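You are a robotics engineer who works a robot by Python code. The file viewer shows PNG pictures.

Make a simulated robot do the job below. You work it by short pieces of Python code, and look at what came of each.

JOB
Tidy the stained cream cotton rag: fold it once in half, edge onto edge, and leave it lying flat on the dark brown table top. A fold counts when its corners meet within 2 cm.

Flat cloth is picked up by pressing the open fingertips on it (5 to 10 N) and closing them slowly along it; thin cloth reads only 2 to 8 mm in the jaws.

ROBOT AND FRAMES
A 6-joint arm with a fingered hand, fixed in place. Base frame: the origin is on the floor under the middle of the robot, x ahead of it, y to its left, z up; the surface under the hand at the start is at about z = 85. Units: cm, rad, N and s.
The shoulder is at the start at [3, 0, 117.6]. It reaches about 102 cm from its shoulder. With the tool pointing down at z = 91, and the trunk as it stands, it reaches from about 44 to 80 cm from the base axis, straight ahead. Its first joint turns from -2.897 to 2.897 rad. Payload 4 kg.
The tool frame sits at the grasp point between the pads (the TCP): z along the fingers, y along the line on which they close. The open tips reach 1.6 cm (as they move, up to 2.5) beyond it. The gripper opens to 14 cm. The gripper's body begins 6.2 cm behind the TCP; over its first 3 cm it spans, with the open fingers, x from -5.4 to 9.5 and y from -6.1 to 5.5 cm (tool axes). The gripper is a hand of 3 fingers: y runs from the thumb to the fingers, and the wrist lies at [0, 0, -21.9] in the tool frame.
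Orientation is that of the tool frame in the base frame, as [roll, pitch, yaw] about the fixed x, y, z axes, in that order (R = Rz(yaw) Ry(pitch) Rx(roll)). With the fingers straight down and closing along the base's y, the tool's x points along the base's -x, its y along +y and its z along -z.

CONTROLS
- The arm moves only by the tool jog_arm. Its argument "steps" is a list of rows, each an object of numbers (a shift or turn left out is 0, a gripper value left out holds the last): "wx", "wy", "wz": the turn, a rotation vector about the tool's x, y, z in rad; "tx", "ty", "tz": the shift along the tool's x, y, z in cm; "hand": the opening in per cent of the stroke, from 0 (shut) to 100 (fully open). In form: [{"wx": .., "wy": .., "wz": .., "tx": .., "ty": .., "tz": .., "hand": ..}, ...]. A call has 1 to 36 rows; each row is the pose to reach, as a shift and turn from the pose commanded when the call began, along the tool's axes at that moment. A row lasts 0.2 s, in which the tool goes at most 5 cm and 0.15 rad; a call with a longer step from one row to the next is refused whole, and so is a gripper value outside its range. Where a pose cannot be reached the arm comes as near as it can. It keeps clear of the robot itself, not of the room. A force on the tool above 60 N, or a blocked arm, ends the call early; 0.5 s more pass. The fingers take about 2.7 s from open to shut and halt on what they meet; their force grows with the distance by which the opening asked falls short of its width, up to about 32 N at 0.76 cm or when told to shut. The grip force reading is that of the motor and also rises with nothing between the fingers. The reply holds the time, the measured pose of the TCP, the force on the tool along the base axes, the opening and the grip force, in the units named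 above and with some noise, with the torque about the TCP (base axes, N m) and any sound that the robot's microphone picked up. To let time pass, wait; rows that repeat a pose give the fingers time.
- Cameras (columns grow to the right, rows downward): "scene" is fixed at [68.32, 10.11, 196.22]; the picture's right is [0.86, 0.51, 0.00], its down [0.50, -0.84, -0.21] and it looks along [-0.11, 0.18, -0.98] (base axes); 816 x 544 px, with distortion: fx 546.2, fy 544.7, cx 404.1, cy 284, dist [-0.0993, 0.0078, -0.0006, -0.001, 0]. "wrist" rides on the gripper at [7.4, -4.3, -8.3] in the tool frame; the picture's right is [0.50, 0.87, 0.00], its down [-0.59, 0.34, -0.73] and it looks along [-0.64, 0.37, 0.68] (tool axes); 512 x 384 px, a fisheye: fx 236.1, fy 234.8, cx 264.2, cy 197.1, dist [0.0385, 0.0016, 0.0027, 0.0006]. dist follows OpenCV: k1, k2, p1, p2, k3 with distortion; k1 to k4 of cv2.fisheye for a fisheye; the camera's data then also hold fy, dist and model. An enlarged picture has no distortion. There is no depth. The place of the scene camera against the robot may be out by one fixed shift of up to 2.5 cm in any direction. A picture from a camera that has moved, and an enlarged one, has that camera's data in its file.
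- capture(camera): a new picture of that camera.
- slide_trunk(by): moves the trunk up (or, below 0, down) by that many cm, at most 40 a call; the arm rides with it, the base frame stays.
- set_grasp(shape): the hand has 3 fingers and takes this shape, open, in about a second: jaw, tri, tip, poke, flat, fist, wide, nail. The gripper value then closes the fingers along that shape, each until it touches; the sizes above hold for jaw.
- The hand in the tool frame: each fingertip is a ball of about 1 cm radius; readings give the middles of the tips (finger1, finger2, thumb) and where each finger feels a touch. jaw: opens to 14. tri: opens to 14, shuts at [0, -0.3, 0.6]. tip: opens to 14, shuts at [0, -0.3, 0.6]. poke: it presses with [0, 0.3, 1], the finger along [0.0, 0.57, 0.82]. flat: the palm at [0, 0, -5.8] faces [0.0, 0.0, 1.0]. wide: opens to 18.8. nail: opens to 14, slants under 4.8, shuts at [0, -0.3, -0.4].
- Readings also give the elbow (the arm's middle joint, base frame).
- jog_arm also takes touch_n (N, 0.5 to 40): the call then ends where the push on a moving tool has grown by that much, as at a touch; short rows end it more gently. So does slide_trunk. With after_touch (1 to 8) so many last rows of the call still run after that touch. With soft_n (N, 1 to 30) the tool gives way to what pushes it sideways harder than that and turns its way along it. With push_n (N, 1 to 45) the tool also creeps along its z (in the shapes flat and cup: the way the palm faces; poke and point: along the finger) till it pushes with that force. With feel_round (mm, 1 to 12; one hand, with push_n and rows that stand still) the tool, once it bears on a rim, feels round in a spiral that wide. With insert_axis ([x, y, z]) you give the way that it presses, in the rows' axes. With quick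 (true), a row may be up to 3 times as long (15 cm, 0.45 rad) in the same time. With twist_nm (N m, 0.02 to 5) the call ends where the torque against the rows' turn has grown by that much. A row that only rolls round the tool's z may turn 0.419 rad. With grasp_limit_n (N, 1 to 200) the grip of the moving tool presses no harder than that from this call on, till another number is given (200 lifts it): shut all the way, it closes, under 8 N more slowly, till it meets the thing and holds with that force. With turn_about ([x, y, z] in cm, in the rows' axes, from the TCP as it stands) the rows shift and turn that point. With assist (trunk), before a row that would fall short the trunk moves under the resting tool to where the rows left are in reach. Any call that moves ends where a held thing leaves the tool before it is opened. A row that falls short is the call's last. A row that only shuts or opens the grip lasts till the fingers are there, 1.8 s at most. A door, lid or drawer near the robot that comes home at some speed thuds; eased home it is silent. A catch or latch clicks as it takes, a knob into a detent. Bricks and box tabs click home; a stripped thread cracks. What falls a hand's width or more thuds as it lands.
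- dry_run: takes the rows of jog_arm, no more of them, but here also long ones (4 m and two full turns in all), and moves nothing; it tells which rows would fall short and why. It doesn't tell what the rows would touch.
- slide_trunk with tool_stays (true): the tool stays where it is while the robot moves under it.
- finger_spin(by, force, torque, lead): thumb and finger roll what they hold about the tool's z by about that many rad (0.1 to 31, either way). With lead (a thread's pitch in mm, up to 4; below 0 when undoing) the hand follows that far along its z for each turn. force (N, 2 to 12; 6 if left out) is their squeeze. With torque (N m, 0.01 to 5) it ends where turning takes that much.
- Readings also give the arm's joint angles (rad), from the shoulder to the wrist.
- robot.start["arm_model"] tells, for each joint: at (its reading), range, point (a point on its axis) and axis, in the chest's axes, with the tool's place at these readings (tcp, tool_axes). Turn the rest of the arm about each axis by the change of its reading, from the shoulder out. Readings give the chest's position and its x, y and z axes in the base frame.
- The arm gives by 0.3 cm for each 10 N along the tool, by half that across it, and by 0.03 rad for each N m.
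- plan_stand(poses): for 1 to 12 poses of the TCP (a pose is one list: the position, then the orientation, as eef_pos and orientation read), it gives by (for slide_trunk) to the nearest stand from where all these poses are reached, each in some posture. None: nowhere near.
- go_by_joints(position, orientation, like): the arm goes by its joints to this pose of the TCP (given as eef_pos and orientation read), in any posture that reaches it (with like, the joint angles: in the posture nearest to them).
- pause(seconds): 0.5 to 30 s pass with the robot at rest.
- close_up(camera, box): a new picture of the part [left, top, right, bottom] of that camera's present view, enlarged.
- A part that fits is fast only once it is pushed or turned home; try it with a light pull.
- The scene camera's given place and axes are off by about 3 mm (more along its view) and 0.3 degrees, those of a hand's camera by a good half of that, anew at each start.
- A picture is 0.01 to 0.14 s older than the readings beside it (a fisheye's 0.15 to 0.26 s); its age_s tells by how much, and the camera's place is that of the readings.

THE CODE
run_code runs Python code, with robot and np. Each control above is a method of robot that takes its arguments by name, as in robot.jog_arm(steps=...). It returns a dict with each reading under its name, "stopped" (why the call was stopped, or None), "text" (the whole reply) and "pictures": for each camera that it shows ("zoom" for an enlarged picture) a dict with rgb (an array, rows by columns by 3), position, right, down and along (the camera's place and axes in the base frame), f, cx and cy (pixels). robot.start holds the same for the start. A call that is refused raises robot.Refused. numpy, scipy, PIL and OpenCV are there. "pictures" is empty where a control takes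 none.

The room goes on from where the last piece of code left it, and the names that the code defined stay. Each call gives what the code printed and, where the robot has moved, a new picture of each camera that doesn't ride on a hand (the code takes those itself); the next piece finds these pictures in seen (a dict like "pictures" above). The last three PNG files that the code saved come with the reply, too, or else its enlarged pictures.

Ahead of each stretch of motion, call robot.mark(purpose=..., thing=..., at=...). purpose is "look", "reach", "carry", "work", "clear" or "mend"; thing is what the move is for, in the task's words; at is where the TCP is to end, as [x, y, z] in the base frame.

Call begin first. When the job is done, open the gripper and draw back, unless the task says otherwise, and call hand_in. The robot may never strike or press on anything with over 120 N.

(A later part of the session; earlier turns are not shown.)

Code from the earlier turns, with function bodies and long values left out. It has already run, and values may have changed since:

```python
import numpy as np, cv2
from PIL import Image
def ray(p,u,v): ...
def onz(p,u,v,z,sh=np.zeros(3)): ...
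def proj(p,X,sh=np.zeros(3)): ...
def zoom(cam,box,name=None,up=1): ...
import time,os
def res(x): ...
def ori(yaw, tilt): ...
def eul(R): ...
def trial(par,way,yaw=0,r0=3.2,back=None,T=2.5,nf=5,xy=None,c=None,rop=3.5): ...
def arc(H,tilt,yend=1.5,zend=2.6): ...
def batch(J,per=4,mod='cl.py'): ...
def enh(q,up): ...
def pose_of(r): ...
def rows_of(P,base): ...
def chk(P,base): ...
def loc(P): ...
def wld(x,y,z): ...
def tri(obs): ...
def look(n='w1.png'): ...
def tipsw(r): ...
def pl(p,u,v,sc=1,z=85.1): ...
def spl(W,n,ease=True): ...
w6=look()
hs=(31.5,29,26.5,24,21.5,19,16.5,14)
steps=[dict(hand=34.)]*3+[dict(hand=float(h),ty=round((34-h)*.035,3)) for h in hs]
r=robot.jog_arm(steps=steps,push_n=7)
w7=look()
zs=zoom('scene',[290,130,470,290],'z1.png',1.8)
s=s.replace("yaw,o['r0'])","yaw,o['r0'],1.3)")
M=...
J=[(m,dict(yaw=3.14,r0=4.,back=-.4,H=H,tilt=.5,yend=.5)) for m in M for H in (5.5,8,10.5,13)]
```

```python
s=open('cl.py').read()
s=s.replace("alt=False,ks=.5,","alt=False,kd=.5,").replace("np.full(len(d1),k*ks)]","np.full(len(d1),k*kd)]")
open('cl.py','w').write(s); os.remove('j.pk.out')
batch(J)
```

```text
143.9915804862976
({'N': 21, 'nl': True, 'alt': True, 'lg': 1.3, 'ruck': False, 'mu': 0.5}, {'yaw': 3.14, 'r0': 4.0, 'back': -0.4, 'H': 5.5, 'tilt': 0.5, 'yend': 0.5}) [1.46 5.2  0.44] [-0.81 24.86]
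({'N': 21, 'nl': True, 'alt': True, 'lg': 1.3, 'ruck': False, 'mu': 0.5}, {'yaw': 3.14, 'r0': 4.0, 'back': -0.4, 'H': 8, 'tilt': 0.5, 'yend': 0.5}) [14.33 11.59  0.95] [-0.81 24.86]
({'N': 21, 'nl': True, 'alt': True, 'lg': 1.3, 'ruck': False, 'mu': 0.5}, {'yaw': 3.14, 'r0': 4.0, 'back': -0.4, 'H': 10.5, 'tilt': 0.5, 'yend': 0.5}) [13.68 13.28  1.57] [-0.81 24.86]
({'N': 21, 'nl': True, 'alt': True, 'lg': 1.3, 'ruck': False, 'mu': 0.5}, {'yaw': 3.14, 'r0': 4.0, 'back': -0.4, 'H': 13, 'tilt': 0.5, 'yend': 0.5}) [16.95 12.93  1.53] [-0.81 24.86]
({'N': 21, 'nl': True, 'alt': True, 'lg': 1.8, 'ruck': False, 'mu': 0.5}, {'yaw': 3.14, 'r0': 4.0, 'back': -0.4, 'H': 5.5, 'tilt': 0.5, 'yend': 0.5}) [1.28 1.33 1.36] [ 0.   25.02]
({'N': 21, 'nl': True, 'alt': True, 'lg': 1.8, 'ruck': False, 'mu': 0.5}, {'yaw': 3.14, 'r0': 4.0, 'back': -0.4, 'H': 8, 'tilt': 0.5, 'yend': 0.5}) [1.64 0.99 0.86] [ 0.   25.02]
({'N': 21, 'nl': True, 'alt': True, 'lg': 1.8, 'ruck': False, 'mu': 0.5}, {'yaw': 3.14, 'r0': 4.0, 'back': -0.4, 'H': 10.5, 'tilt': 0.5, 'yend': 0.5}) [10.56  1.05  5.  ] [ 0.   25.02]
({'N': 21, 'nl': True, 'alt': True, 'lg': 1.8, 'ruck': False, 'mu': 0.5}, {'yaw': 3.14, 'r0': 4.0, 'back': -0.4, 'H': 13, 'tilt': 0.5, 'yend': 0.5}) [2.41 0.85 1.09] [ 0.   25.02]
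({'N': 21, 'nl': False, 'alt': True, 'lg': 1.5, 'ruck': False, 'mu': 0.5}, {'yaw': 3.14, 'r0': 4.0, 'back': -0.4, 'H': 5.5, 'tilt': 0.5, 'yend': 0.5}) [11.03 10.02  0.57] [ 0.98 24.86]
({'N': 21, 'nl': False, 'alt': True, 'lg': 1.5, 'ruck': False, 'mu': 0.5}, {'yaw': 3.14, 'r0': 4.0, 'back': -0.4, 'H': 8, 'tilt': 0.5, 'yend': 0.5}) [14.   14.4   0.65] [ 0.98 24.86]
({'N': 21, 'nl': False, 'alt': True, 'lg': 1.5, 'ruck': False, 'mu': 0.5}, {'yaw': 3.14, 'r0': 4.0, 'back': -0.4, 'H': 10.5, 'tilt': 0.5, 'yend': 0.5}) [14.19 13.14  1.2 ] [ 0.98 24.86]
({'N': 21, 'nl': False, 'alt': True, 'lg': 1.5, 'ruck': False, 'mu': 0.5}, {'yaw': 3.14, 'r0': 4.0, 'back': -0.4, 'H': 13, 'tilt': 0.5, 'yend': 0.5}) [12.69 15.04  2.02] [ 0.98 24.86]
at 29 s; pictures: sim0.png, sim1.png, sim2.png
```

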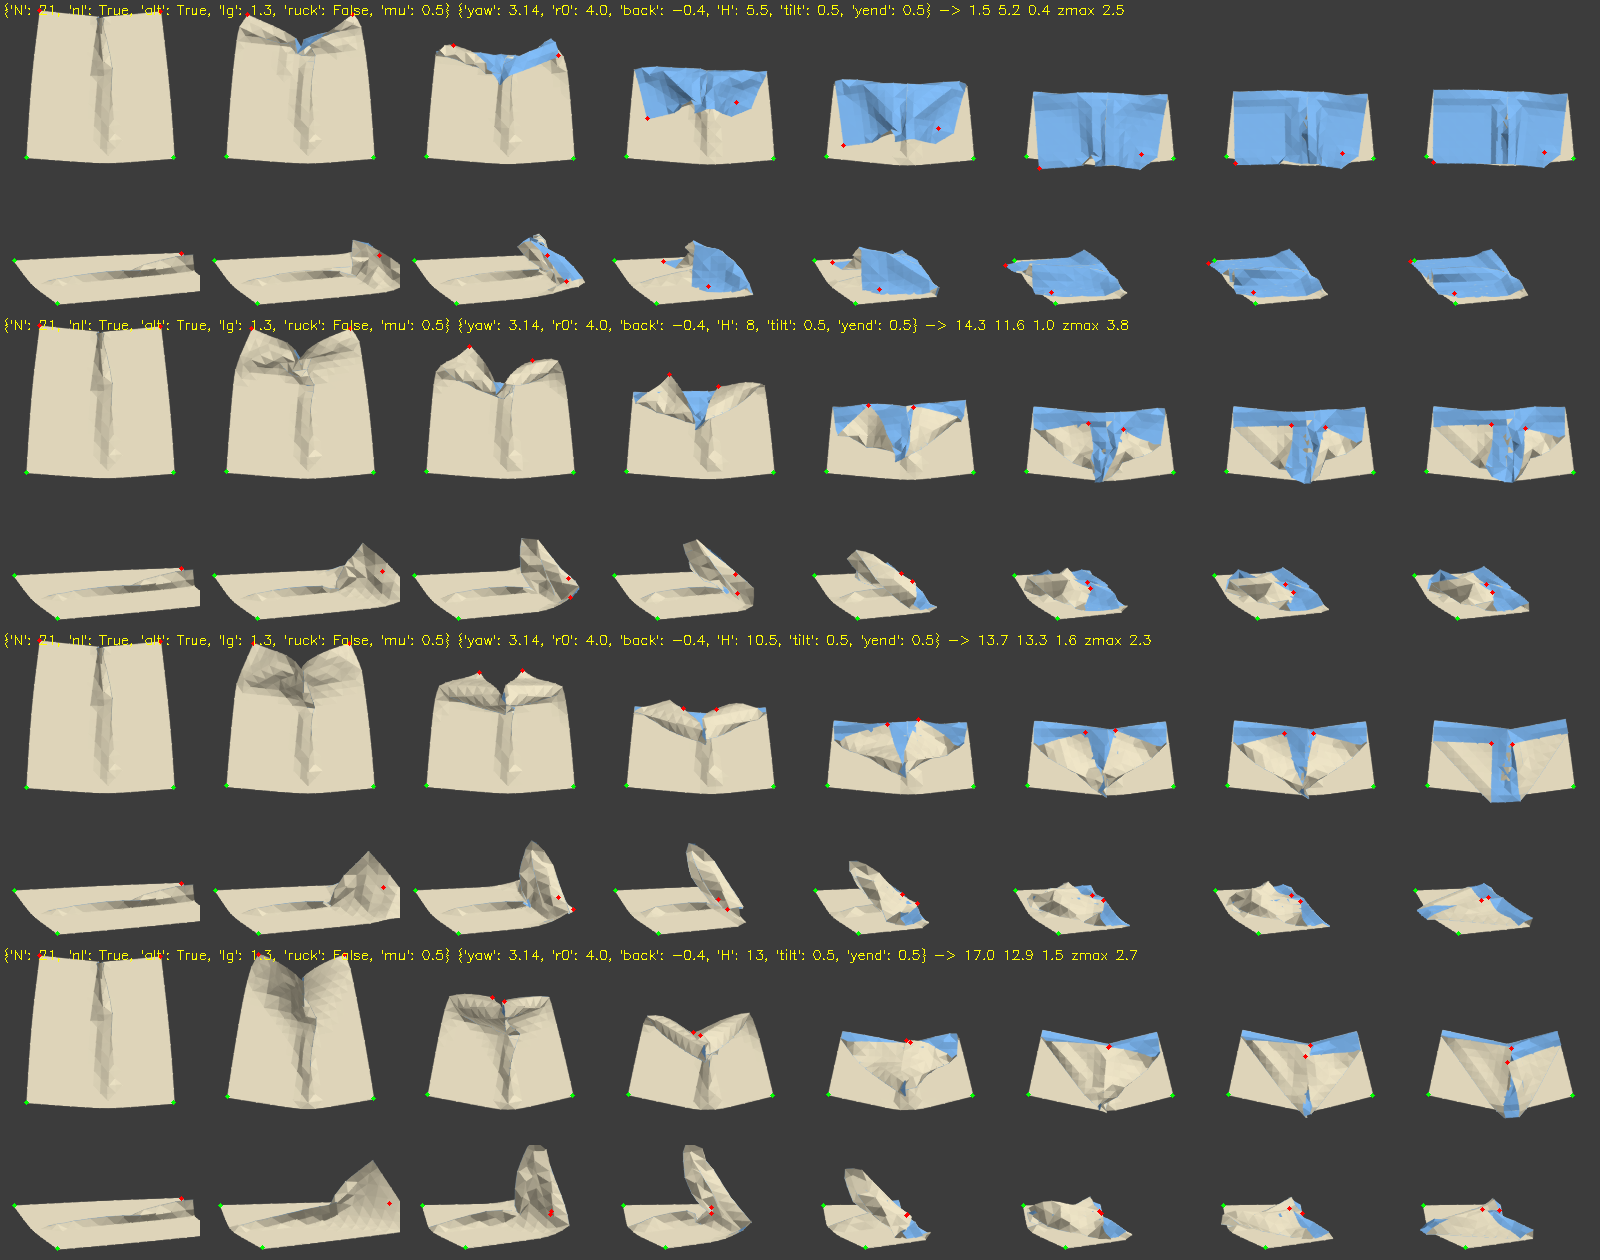

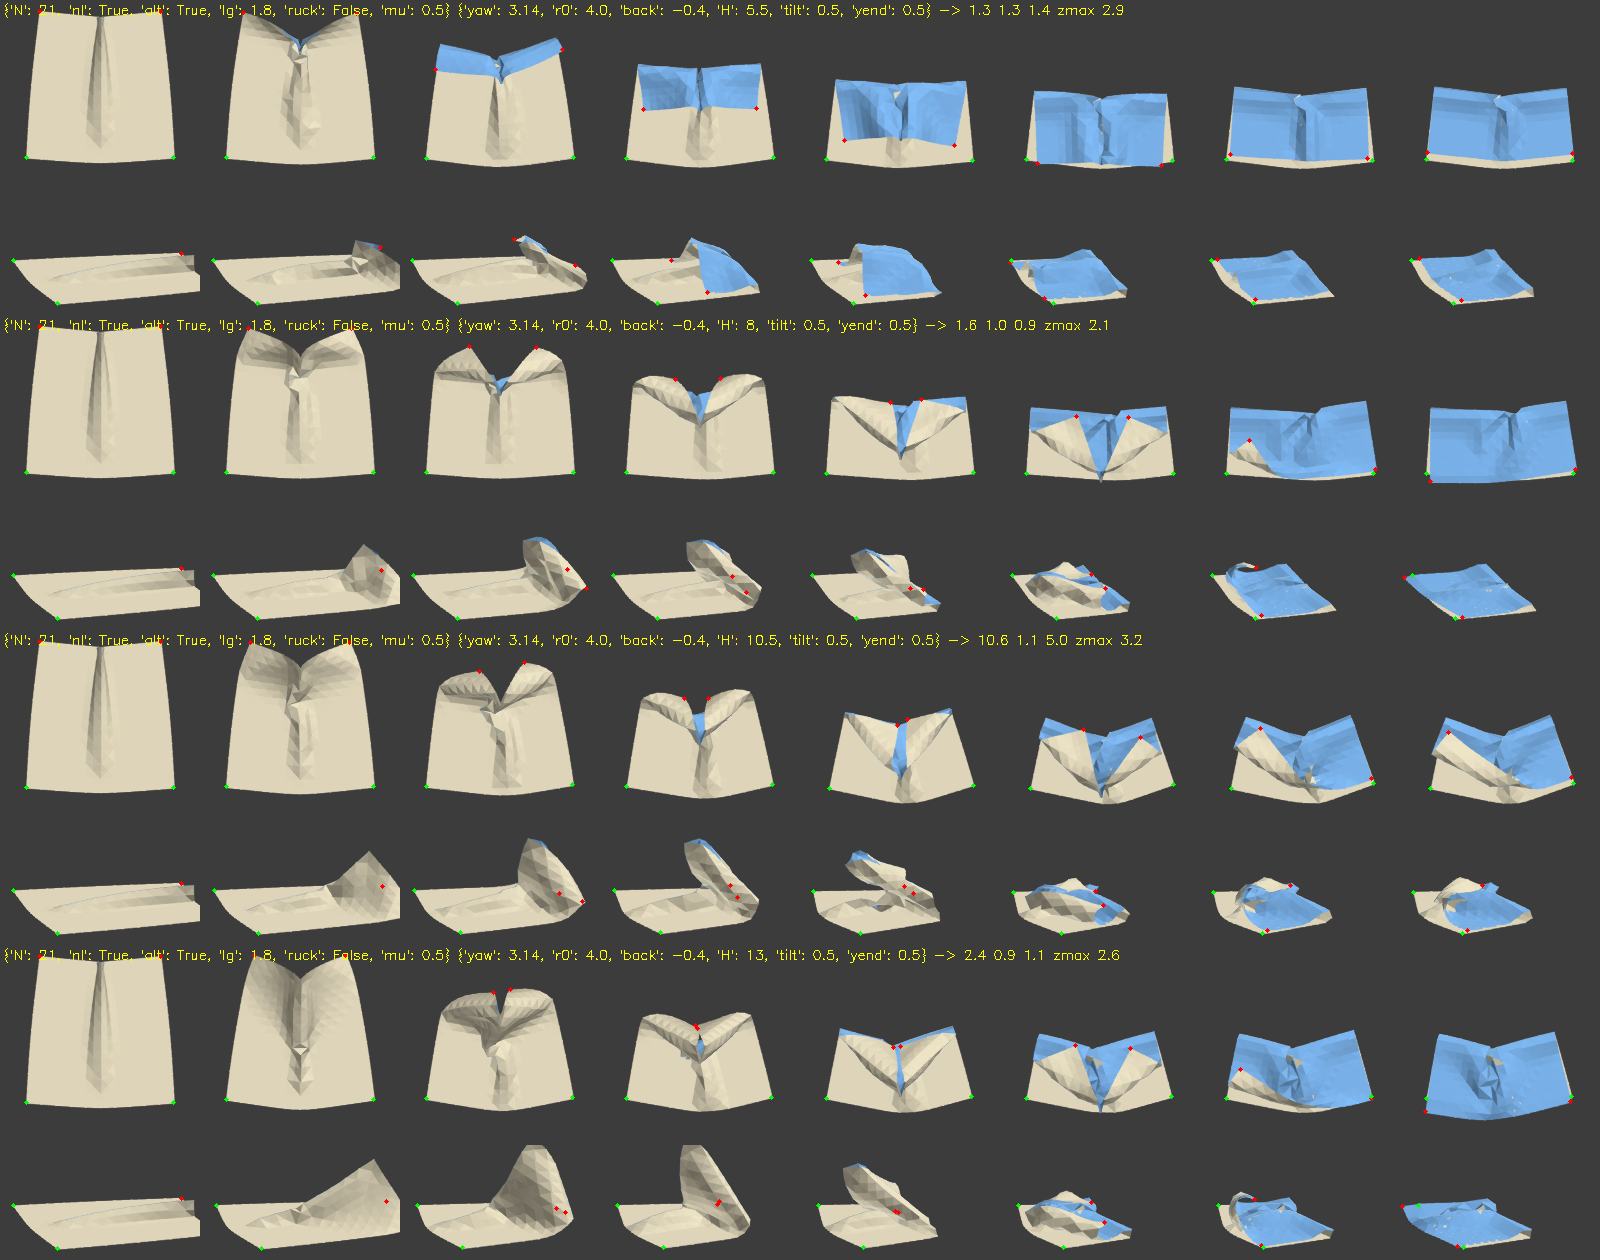

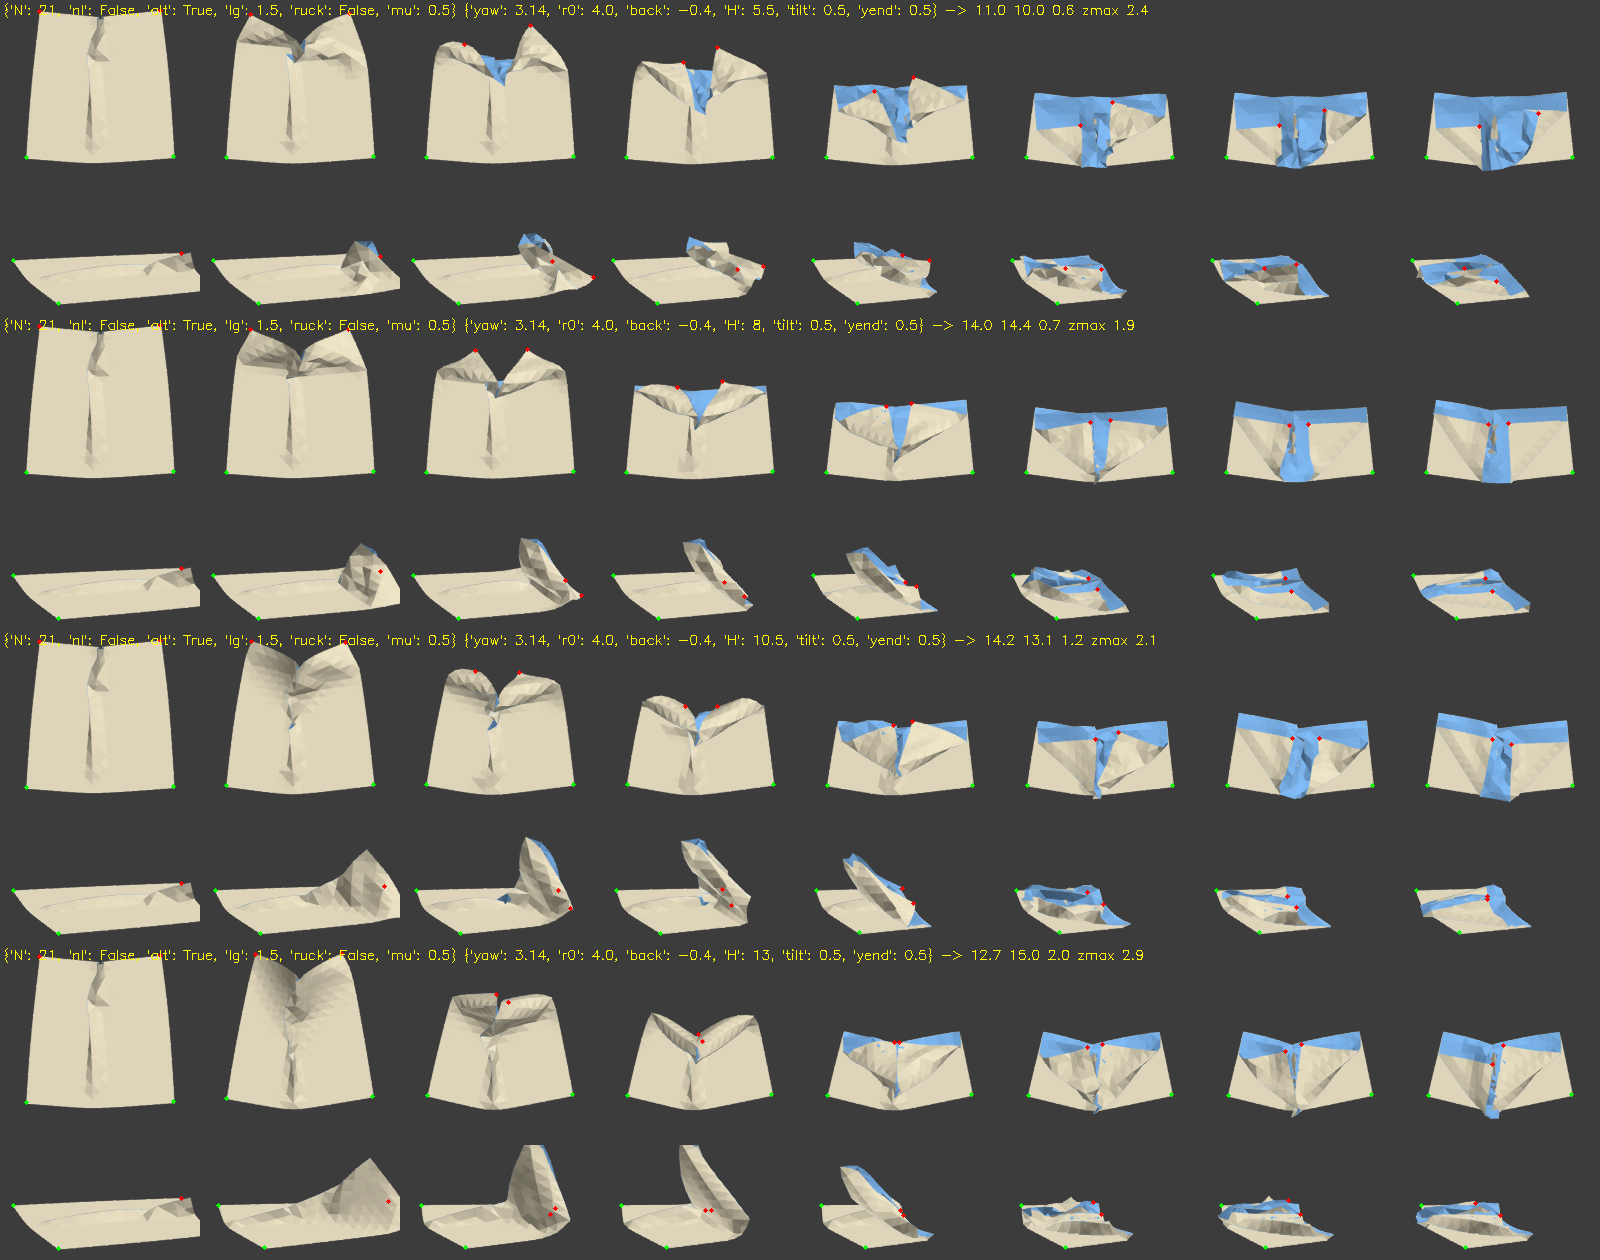

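```python
p,R=pose_of(r)
for nm,uv,ang in (('f1 joint',(712,352),30),('thumb joint',(347,347),-90)):
    a=np.radians(ang); nrm=np.array([np.sin(a),-np.cos(a),0]); nrm*=np.sign(nrm@[7.4,-4.3,0])
    o=R.T@(w7['position']-p); d=R.T@ray(w7,uv[0]/2,uv[1]/2); t=(1.0-o@nrm)/(d@nrm); X=o+t*d; print(nm,X@[np.cos(a),np.sin(a),0],X[2])
s2=r'''
from cl import *
import cl,copy,pickle,os,hashlib
def fing(r,curl=1.):
    u=np.array([[.866,.5,0],[-.866,.5,0],[0,-1,0]]);Z=np.array([0,0,1.])
    t=u*r+Z*(.6-.5*curl);j=u*(r+1.6+.9*curl)+Z*(-1.7+.7*curl);k=u*4.3-Z*6
    return np.vstack([t,(t+j)/2,j,j+(k-j)*.25,j+(k-j)*.5])
def start(par):
    fn='st_'+hashlib.md5(str(par).encode()).hexdigest()[:8]
    if os.path.exists(fn): return pickle.load(open(fn,'rb'))
    c=Cloth(**dict(dict(N=21,alt=True,ruck=False),**par));c.run(.1);R=Rt(np.pi,.1);r0,r1=3.9,1.35;rr=lambda f:r0+(r1-r0)*f
    def pose(f):
        t=fing(rr(f),f)[0]@R.T;return np.array([0,24.4-t[1],1.-t[2]]),R
    p,_=pose(0);A=c.bary((fing(r0,0)[:2])@R.T+p);dn=R.T@[0,0,-1.]
    c.att=(A,lambda f:fing(rr(f),f)[:2]+dn,5e5)
    kick=np.exp(-((c.x[:,:2]-[0,24])**2/[3,30]).sum(1))[:,None]*[0,0,4000.]
    c.run(1.2,pose,lambda f:fing(rr(f),f),extra=lambda f:kick*(f<.3))
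    p,_=pose(1);P=(c.S@c.x-p)@R;sel=np.argsort(np.linalg.norm(P-[0,.67,.1],axis=1))[:4]
    c.att=(c.S[sel].toarray(),P[sel],2e5);c.r=r1;pickle.dump((c,p),open(fn+str(os.getpid()),'wb'));os.replace(fn+str(os.getpid()),fn);return c,p
def job(a):
    par,o=a;c,p=start(par);ims=[];snap(c,ims)
    W=np.array([[0,p[1],p[2],.1]]+[[0,*w] for w in o['W']],float);s=np.r_[0,np.cumsum(np.linalg.norm(np.diff(W*[1,1,1,4],axis=0),axis=1))];I=PchipInterpolator(s/s[-1],W);nf=6
    for k in range(nf):
        def pose(f):
            w=I((k+f)/nf);return w[:3],Rt(np.pi,w[3])
        c.run(o.get('T',2.4)/nf,pose,lambda f:fing(c.r),muf=.6);snap(c,ims)
    c.att=None;w=W[-1];R=Rt(np.pi,w[3]);rop=o.get('rop',3.)
    c.run(.4,lambda f:(w[:3],R),lambda f:fing(c.r+(rop-c.r)*f,1-f),muf=.8)
    c.run(.5,lambda f:(w[:3]+f*np.array(o.get('away',(0,-4,4))),R),lambda f:fing(rop,0),muf=.8);c.run(.4);snap(c,ims)
    e=[float(np.linalg.norm(k[:2])) for k in c.corners()];im=np.hstack(ims)[:o.get('hh',200)].copy()
    cv2.putText(im,f"{par} {o} -> {e[0]:.1f} {e[1]:.1f} {e[2]:.1f} zmax {c.x[:,2].max():.1f}",(3,14),0,.45,(255,255,0),1)
    return e,im,c.x[:,2].max()
if __name__=='__main__':
    import sys,multiprocessing as mp
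    J=pickle.load(open(sys.argv[1],'rb'))
    with mp.Pool(2) as P: R=P.map(job,J,1)
    pickle.dump(R,open(sys.argv[1]+'.out','wb'))
'''
open('cl2.py','w').write(s2)
M=[dict(nl=True,lg=1.2,mu=.6),dict(nl=True,lg=1.55,mu=.6),dict(nl=False,lg=1.5,mu=.6)]
PW=[[(22.5,3.2,.2),(18,3.5,.4),(10,3.5,.5),(.5,2.8,.5)],
    [(22.5,4.2,.2),(18,4.8,.4),(10,4.8,.5),(.5,2.8,.5)],
    [(23,4,.4),(19,5,.7),(10,5,.7),(.5,3.2,.6)],
    [(22.5,4.2,.1),(18,4.8,.1),(10,4.8,.2),(.5,2.8,.3)],
    [(22,3,.2),(17,4,.4),(10,7,.5),(5,6,.5),(.5,2.8,.5)],
    [(23.5,5,.2),(19,6.3,.4),(10,6,.5),(.5,2.8,.5)]]
os.remove('j.pk.out')
batch([(m,dict(W=W)) for m in M for W in PW],per=6,mod='cl2.py')
```

```text
f1 joint 4.511895741941483 -2.0981352810992924
thumb joint 4.298666565012853 -1.836014082405499
 183.94884204864502
({'nl': True, 'lg': 1.2, 'mu': 0.6}, {'W': [(22.5, 3.2, 0.2), (18, 3.5, 0.4), (10, 3.5, 0.5), (0.5, 2.8, 0.5)]}) [15.17  1.81  1.82] 3.00583319999081
({'nl': True, 'lg': 1.2, 'mu': 0.6}, {'W': [(22.5, 4.2, 0.2), (18, 4.8, 0.4), (10, 4.8, 0.5), (0.5, 2.8, 0.5)]}) [7.62 3.22 2.15] 3.1786719514369093
({'nl': True, 'lg': 1.2, 'mu': 0.6}, {'W': [(23, 4, 0.4), (19, 5, 0.7), (10, 5, 0.7), (0.5, 3.2, 0.6)]}) [1.87 5.62 0.82] 2.791511149645292
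({'nl': True, 'lg': 1.2, 'mu': 0.6}, {'W': [(22.5, 4.2, 0.1), (18, 4.8, 0.1), (10, 4.8, 0.2), (0.5, 2.8, 0.3)]}) [1.79 2.57 0.97] 2.2172466764159005
({'nl': True, 'lg': 1.2, 'mu': 0.6}, {'W': [(22, 3, 0.2), (17, 4, 0.4), (10, 7, 0.5), (5, 6, 0.5), (0.5, 2.8, 0.5)]}) [5.46 6.42 0.18] 3.4470207909022763
({'nl': True, 'lg': 1.2, 'mu': 0.6}, {'W': [(23.5, 5, 0.2), (19, 6.3, 0.4), (10, 6, 0.5), (0.5, 2.8, 0.5)]}) [ 2.21 11.34  1.21] 2.672361058381556
({'nl': True, 'lg': 1.55, 'mu': 0.6}, {'W': [(22.5, 3.2, 0.2), (18, 3.5, 0.4), (10, 3.5, 0.5), (0.5, 2.8, 0.5)]}) [1.93 1.8  2.3 ] 3.361616193525529
({'nl': True, 'lg': 1.55, 'mu': 0.6}, {'W': [(22.5, 4.2, 0.2), (18, 4.8, 0.4), (10, 4.8, 0.5), (0.5, 2.8, 0.5)]}) [1.59 2.26 1.69] 2.4661521447997625
({'nl': True, 'lg': 1.55, 'mu': 0.6}, {'W': [(23, 4, 0.4), (19, 5, 0.7), (10, 5, 0.7), (0.5, 3.2, 0.6)]}) [11.21  2.95  0.82] 3.9016608839645386
({'nl': True, 'lg': 1.55, 'mu': 0.6}, {'W': [(22.5, 4.2, 0.1), (18, 4.8, 0.1), (10, 4.8, 0.2), (0.5, 2.8, 0.3)]}) [1.79 1.36 1.34] 2.8143868575665825
({'nl': True, 'lg': 1.55, 'mu': 0.6}, {'W': [(22, 3, 0.2), (17, 4, 0.4), (10, 7, 0.5), (5, 6, 0.5), (0.5, 2.8, 0.5)]}) [2.64 1.71 2.19] 3.3808386453913575
({'nl': True, 'lg': 1.55, 'mu': 0.6}, {'W': [(23.5, 5, 0.2), (19, 6.3, 0.4), (10, 6, 0.5), (0.5, 2.8, 0.5)]}) [1.18 0.59 1.35] 3.6433444964281785
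({'nl': False, 'lg': 1.5, 'mu': 0.6}, {'W': [(22.5, 3.2, 0.2), (18, 3.5, 0.4), (10, 3.5, 0.5), (0.5, 2.8, 0.5)]}) [2.75 2.97 1.16] 2.8814329805433894
({'nl': False, 'lg': 1.5, 'mu': 0.6}, {'W': [(22.5, 4.2, 0.2), (18, 4.8, 0.4), (10, 4.8, 0.5), (0.5, 2.8, 0.5)]}) [10.46  3.15  1.43] 2.414146544934518
({'nl': False, 'lg': 1.5, 'mu': 0.6}, {'W': [(23, 4, 0.4), (19, 5, 0.7), (10, 5, 0.7), (0.5, 3.2, 0.6)]}) [3.14 3.13 1.78] 2.2517626488236813
({'nl': False, 'lg': 1.5, 'mu': 0.6}, {'W': [(22.5, 4.2, 0.1), (18, 4.8, 0.1), (10, 4.8, 0.2), (0.5, 2.8, 0.3)]}) [10.38 10.53  1.76] 1.675790423853585
({'nl': False, 'lg': 1.5, 'mu': 0.6}, {'W': [(22, 3, 0.2), (17, 4, 0.4), (10, 7, 0.5), (5, 6, 0.5), (0.5, 2.8, 0.5)]}) [3.45 2.54 1.09] 2.8014730526037526
({'nl': False, 'lg': 1.5, 'mu': 0.6}, {'W': [(23.5, 5, 0.2), (19, 6.3, 0.4), (10, 6, 0.5), (0.5, 2.8, 0.5)]}) [10.88 14.61  2.05] 1.826923142205323
at 29 s; pictures: sim0.png, sim1.png, sim2.png
```

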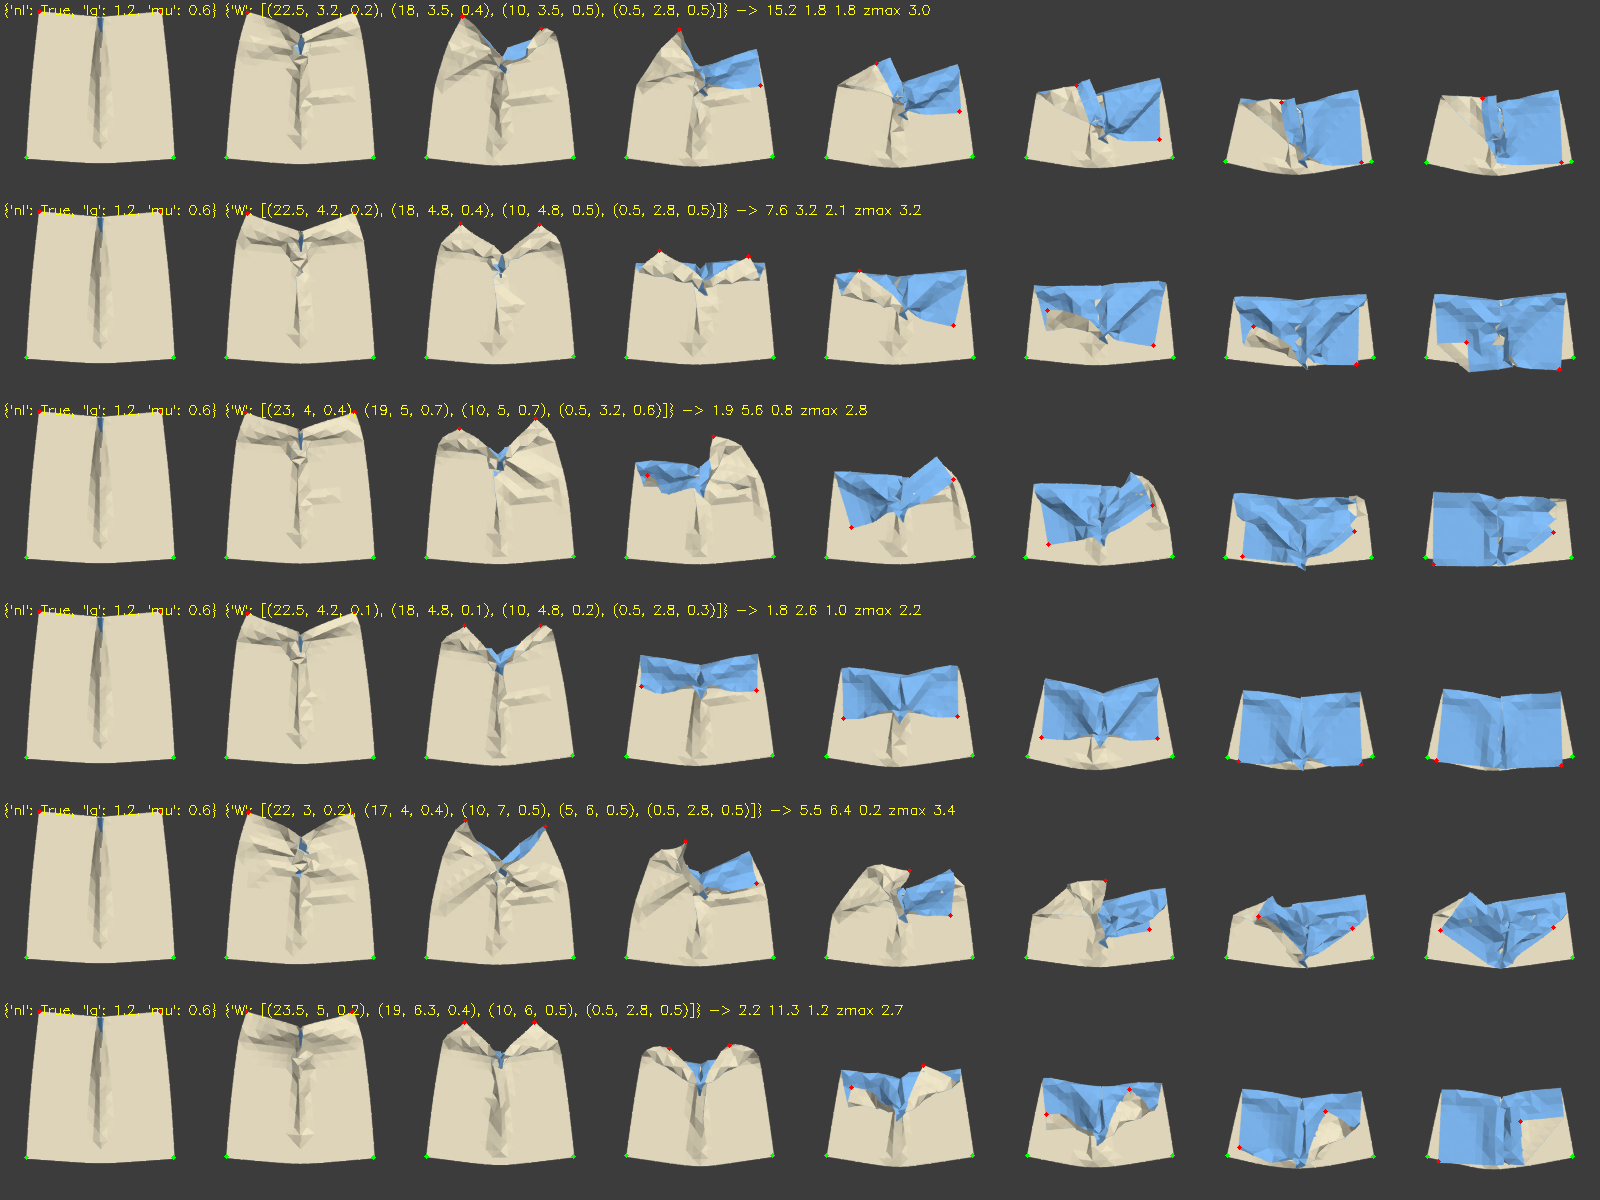

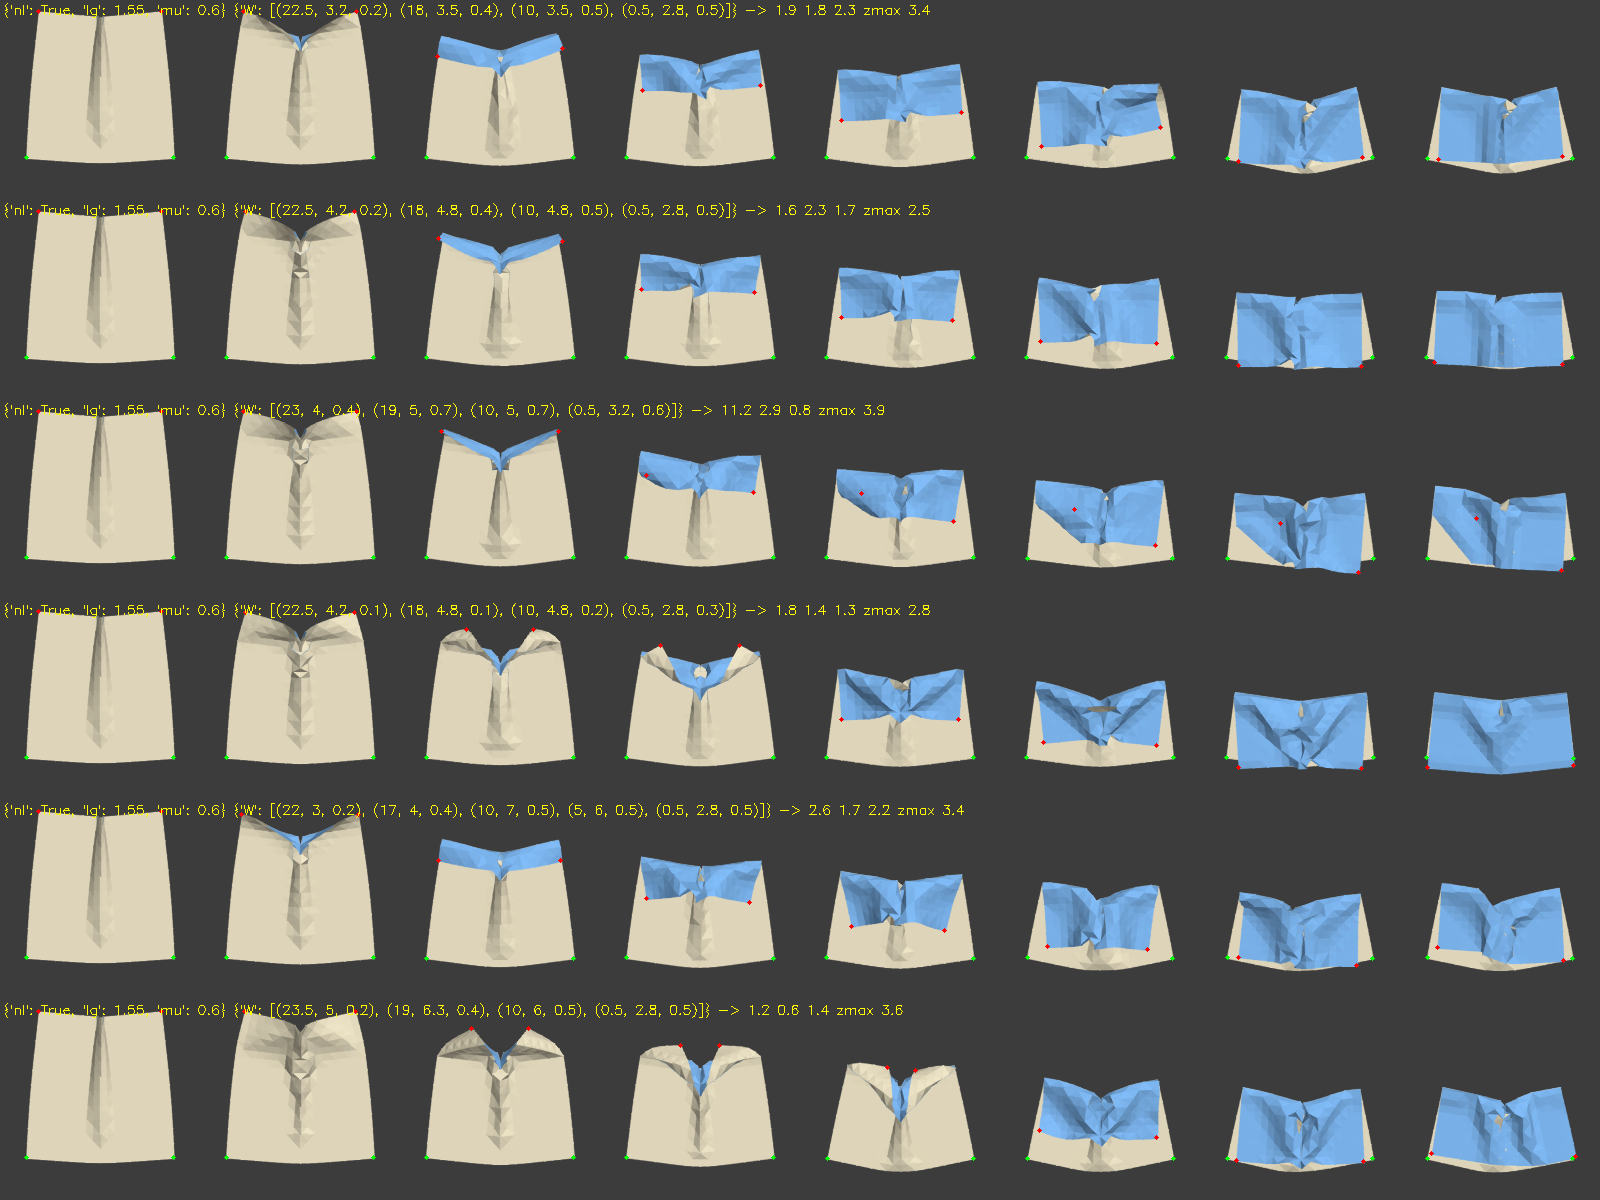

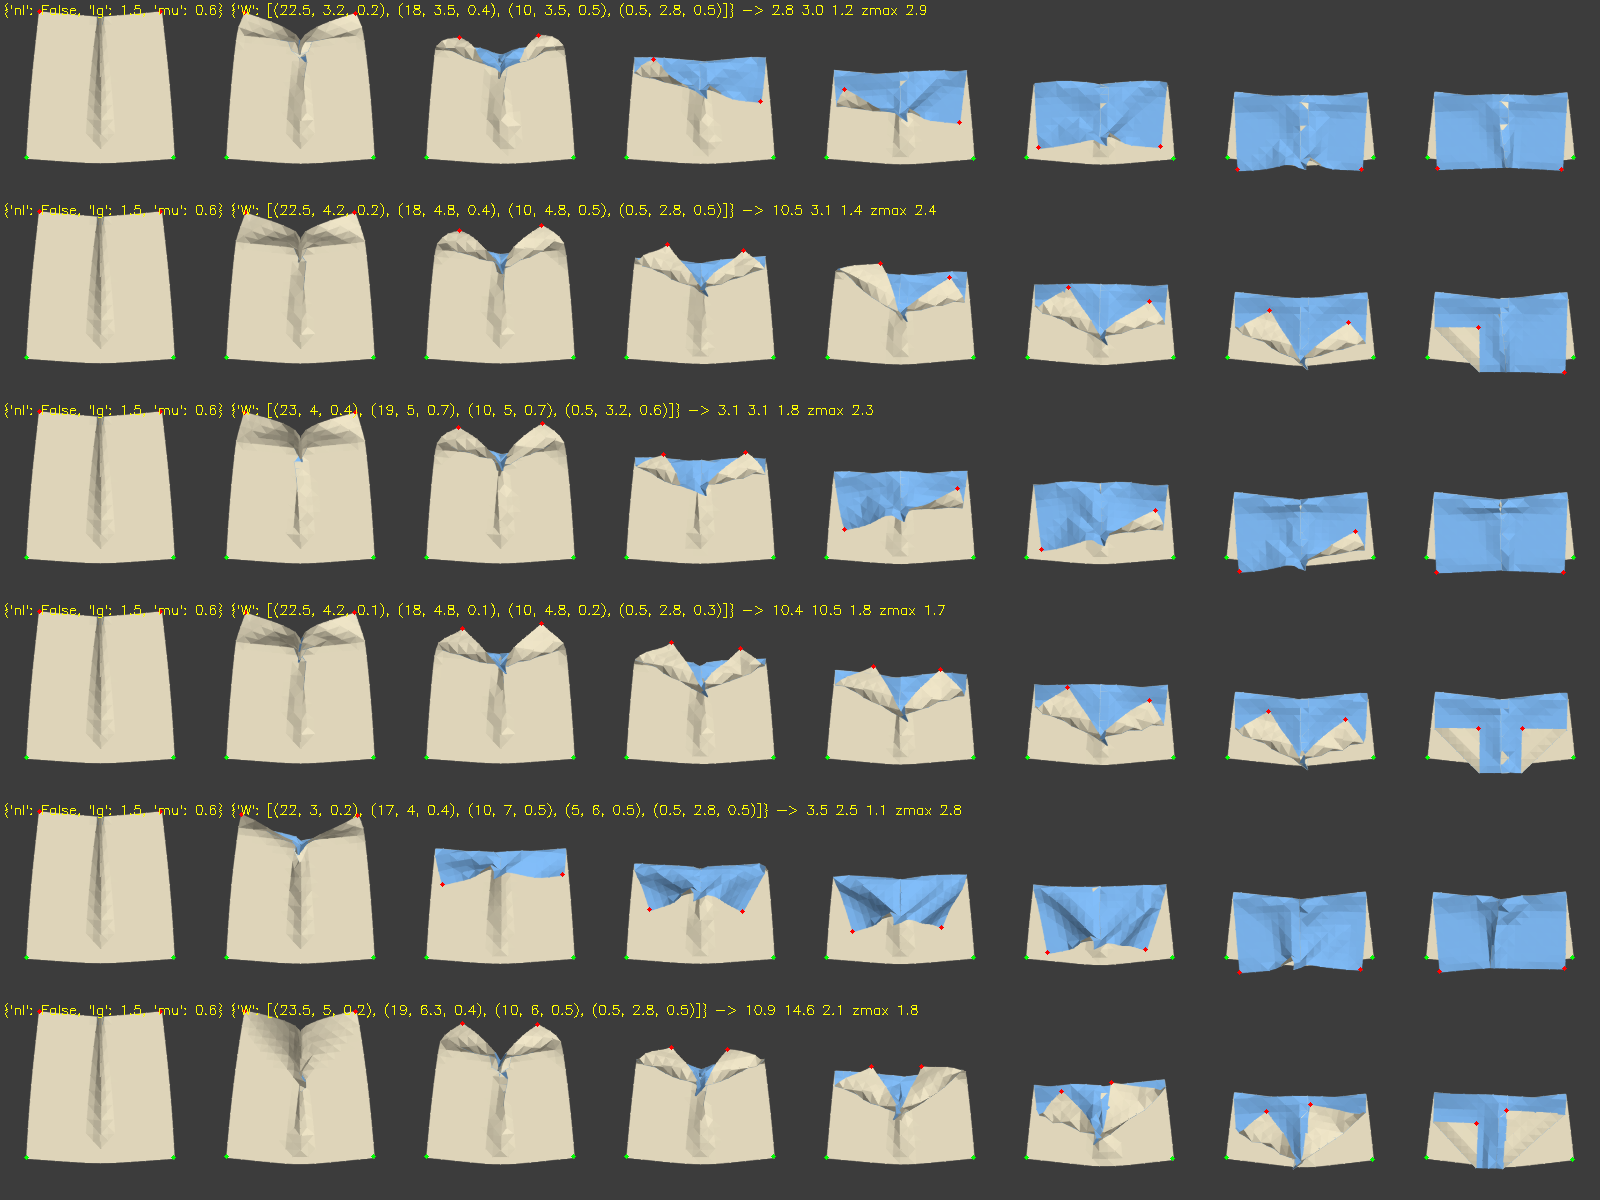

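```python
q=robot.capture(camera='wrist'); print(q['text'])
Image.fromarray(q['pictures']['wrist']['rgb']).resize((1024,768),Image.LANCZOS).save('w1.png')
zs=zoom('scene',[290,130,470,290],'z1.png',1.3)
print(r['text'])
```

```text
taken
time_s: 28.4
eef_pos: [42.47, 53.84, 86.51]
orientation: [-3.043, 0.003, 0.137]
force: [-0.1, 0.4, -0.1]
wrist_torque: [-0.01, -0.04, -0.02]
finger_gap: 2.23
gripper_force: 10.3
shape: jaw
fingertips: [[1.23, 0.67, 0.1], [-1.2, 0.75, 0.09], [0.05, -1.56, 0.2]]
joint angles: [-0.915, 1.122, 0.0, 2.41, 0.072, 1.504, 2.346]
elbow: [22.96, 25.9, 133.44]
joints allow a turn about the tool's z of: [0.524, -5.236]
trunk travel left (down, up): [-17.5, 41.5]
chest position: [0.03, -0.05, 117.55]
chest axes: [[1.0, -0.0001, -0.0003], [0.0001, 1.0, -0.0004], [0.0003, 0.0004, 1.0]]
at 29 s; pictures: w1.png, z1.png
```

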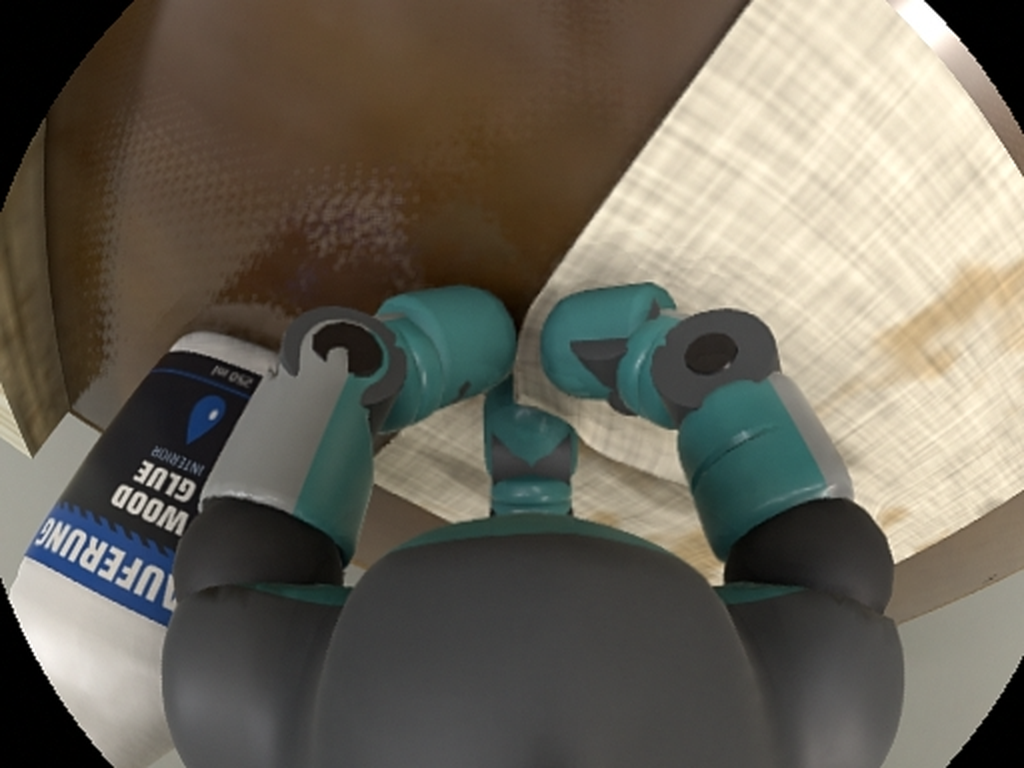

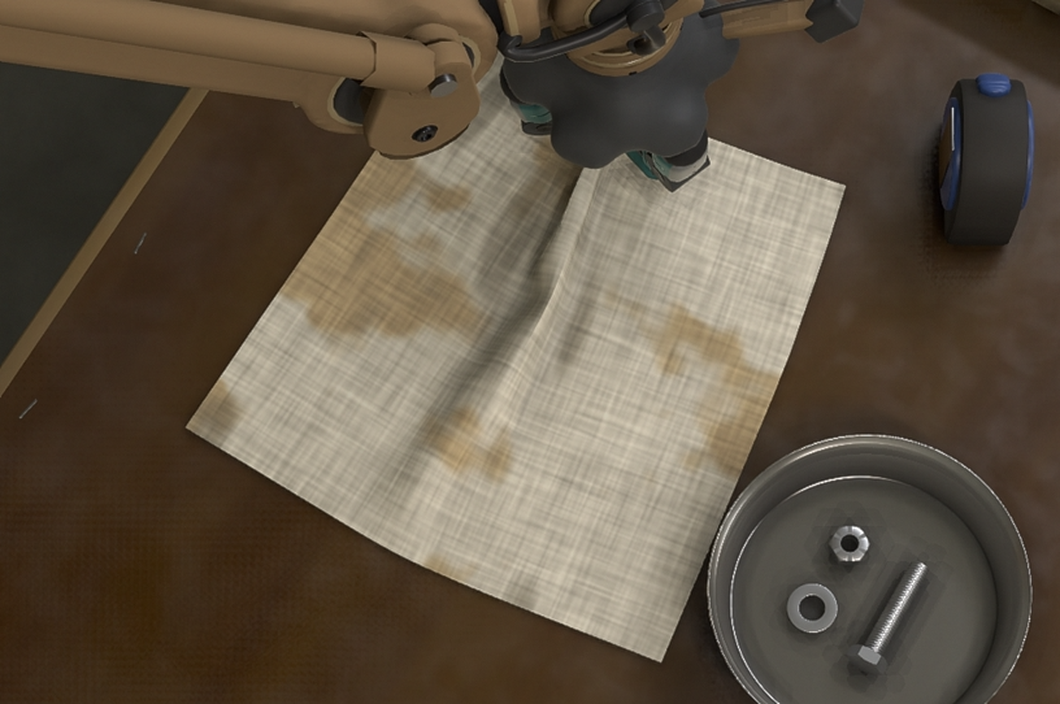

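```python
cmd=pose_of(r)
robot.mark(purpose='work',thing='stained cream cotton rag',at=[float(v) for v in wld(-.1,1.5,2.8)])
W=[(.55,25.12,1.51,.1,0),(.52,24.2,2.8,.14,-.005),(.48,22.5,3.8,.2,-.015),(.4,19.5,4.3,.33,-.03),(.33,16.5,4.5,.42,-.04)]
P=[(wld(x,y,z),ori(np.pi+a,t),0.) for x,y,z,t,a in spl(W,8)]; print(chk(P,cmd))
r=robot.jog_arm(steps=rows_of(P,cmd)); cmd=P[-1][:2]; print(r['text']); print(loc(r['eef_pos'])); print(tipsw(r))
w8=look(); zs=zoom('scene',[290,120,470,290],'z1.png',1.5)
```

```text
(np.float64(1.5048730056026118), 0.06645237817648972)
time_s: 30.5
eef_pos: [43.47, 45.28, 89.51]
orientation: [-2.72, 0.016, 0.098]
force: [-0.4, -0.7, -0.5]
wrist_torque: [-0.01, 0.05, 0.01]
finger_gap: 2.08
gripper_force: 10.3
shape: jaw
fingertips: [[1.11, 0.64, 0.14], [-1.08, 0.62, 0.13], [-0.03, -1.38, 0.17]]
joint angles: [-0.717, 0.937, 0.0, 2.649, 0.358, 1.34, 2.15]
elbow: [25.06, 19.14, 138.99]
joints allow a turn about the tool's z of: [0.873, -5.061]
trunk travel left (down, up): [-17.5, 41.5]
chest position: [0.03, -0.09, 117.56]
chest axes: [[1.0, 0.0, -0.0003], [0.0, 1.0, 0.0], [0.0003, 0.0, 1.0]]
[ 0.35 16.5   4.51]
[[ 1.43 15.93  4.1 ]
 [-0.75 16.03  4.15]
 [ 0.38 17.83  4.92]]
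at 31 s; pictures: scene, w1.png, z1.png
```

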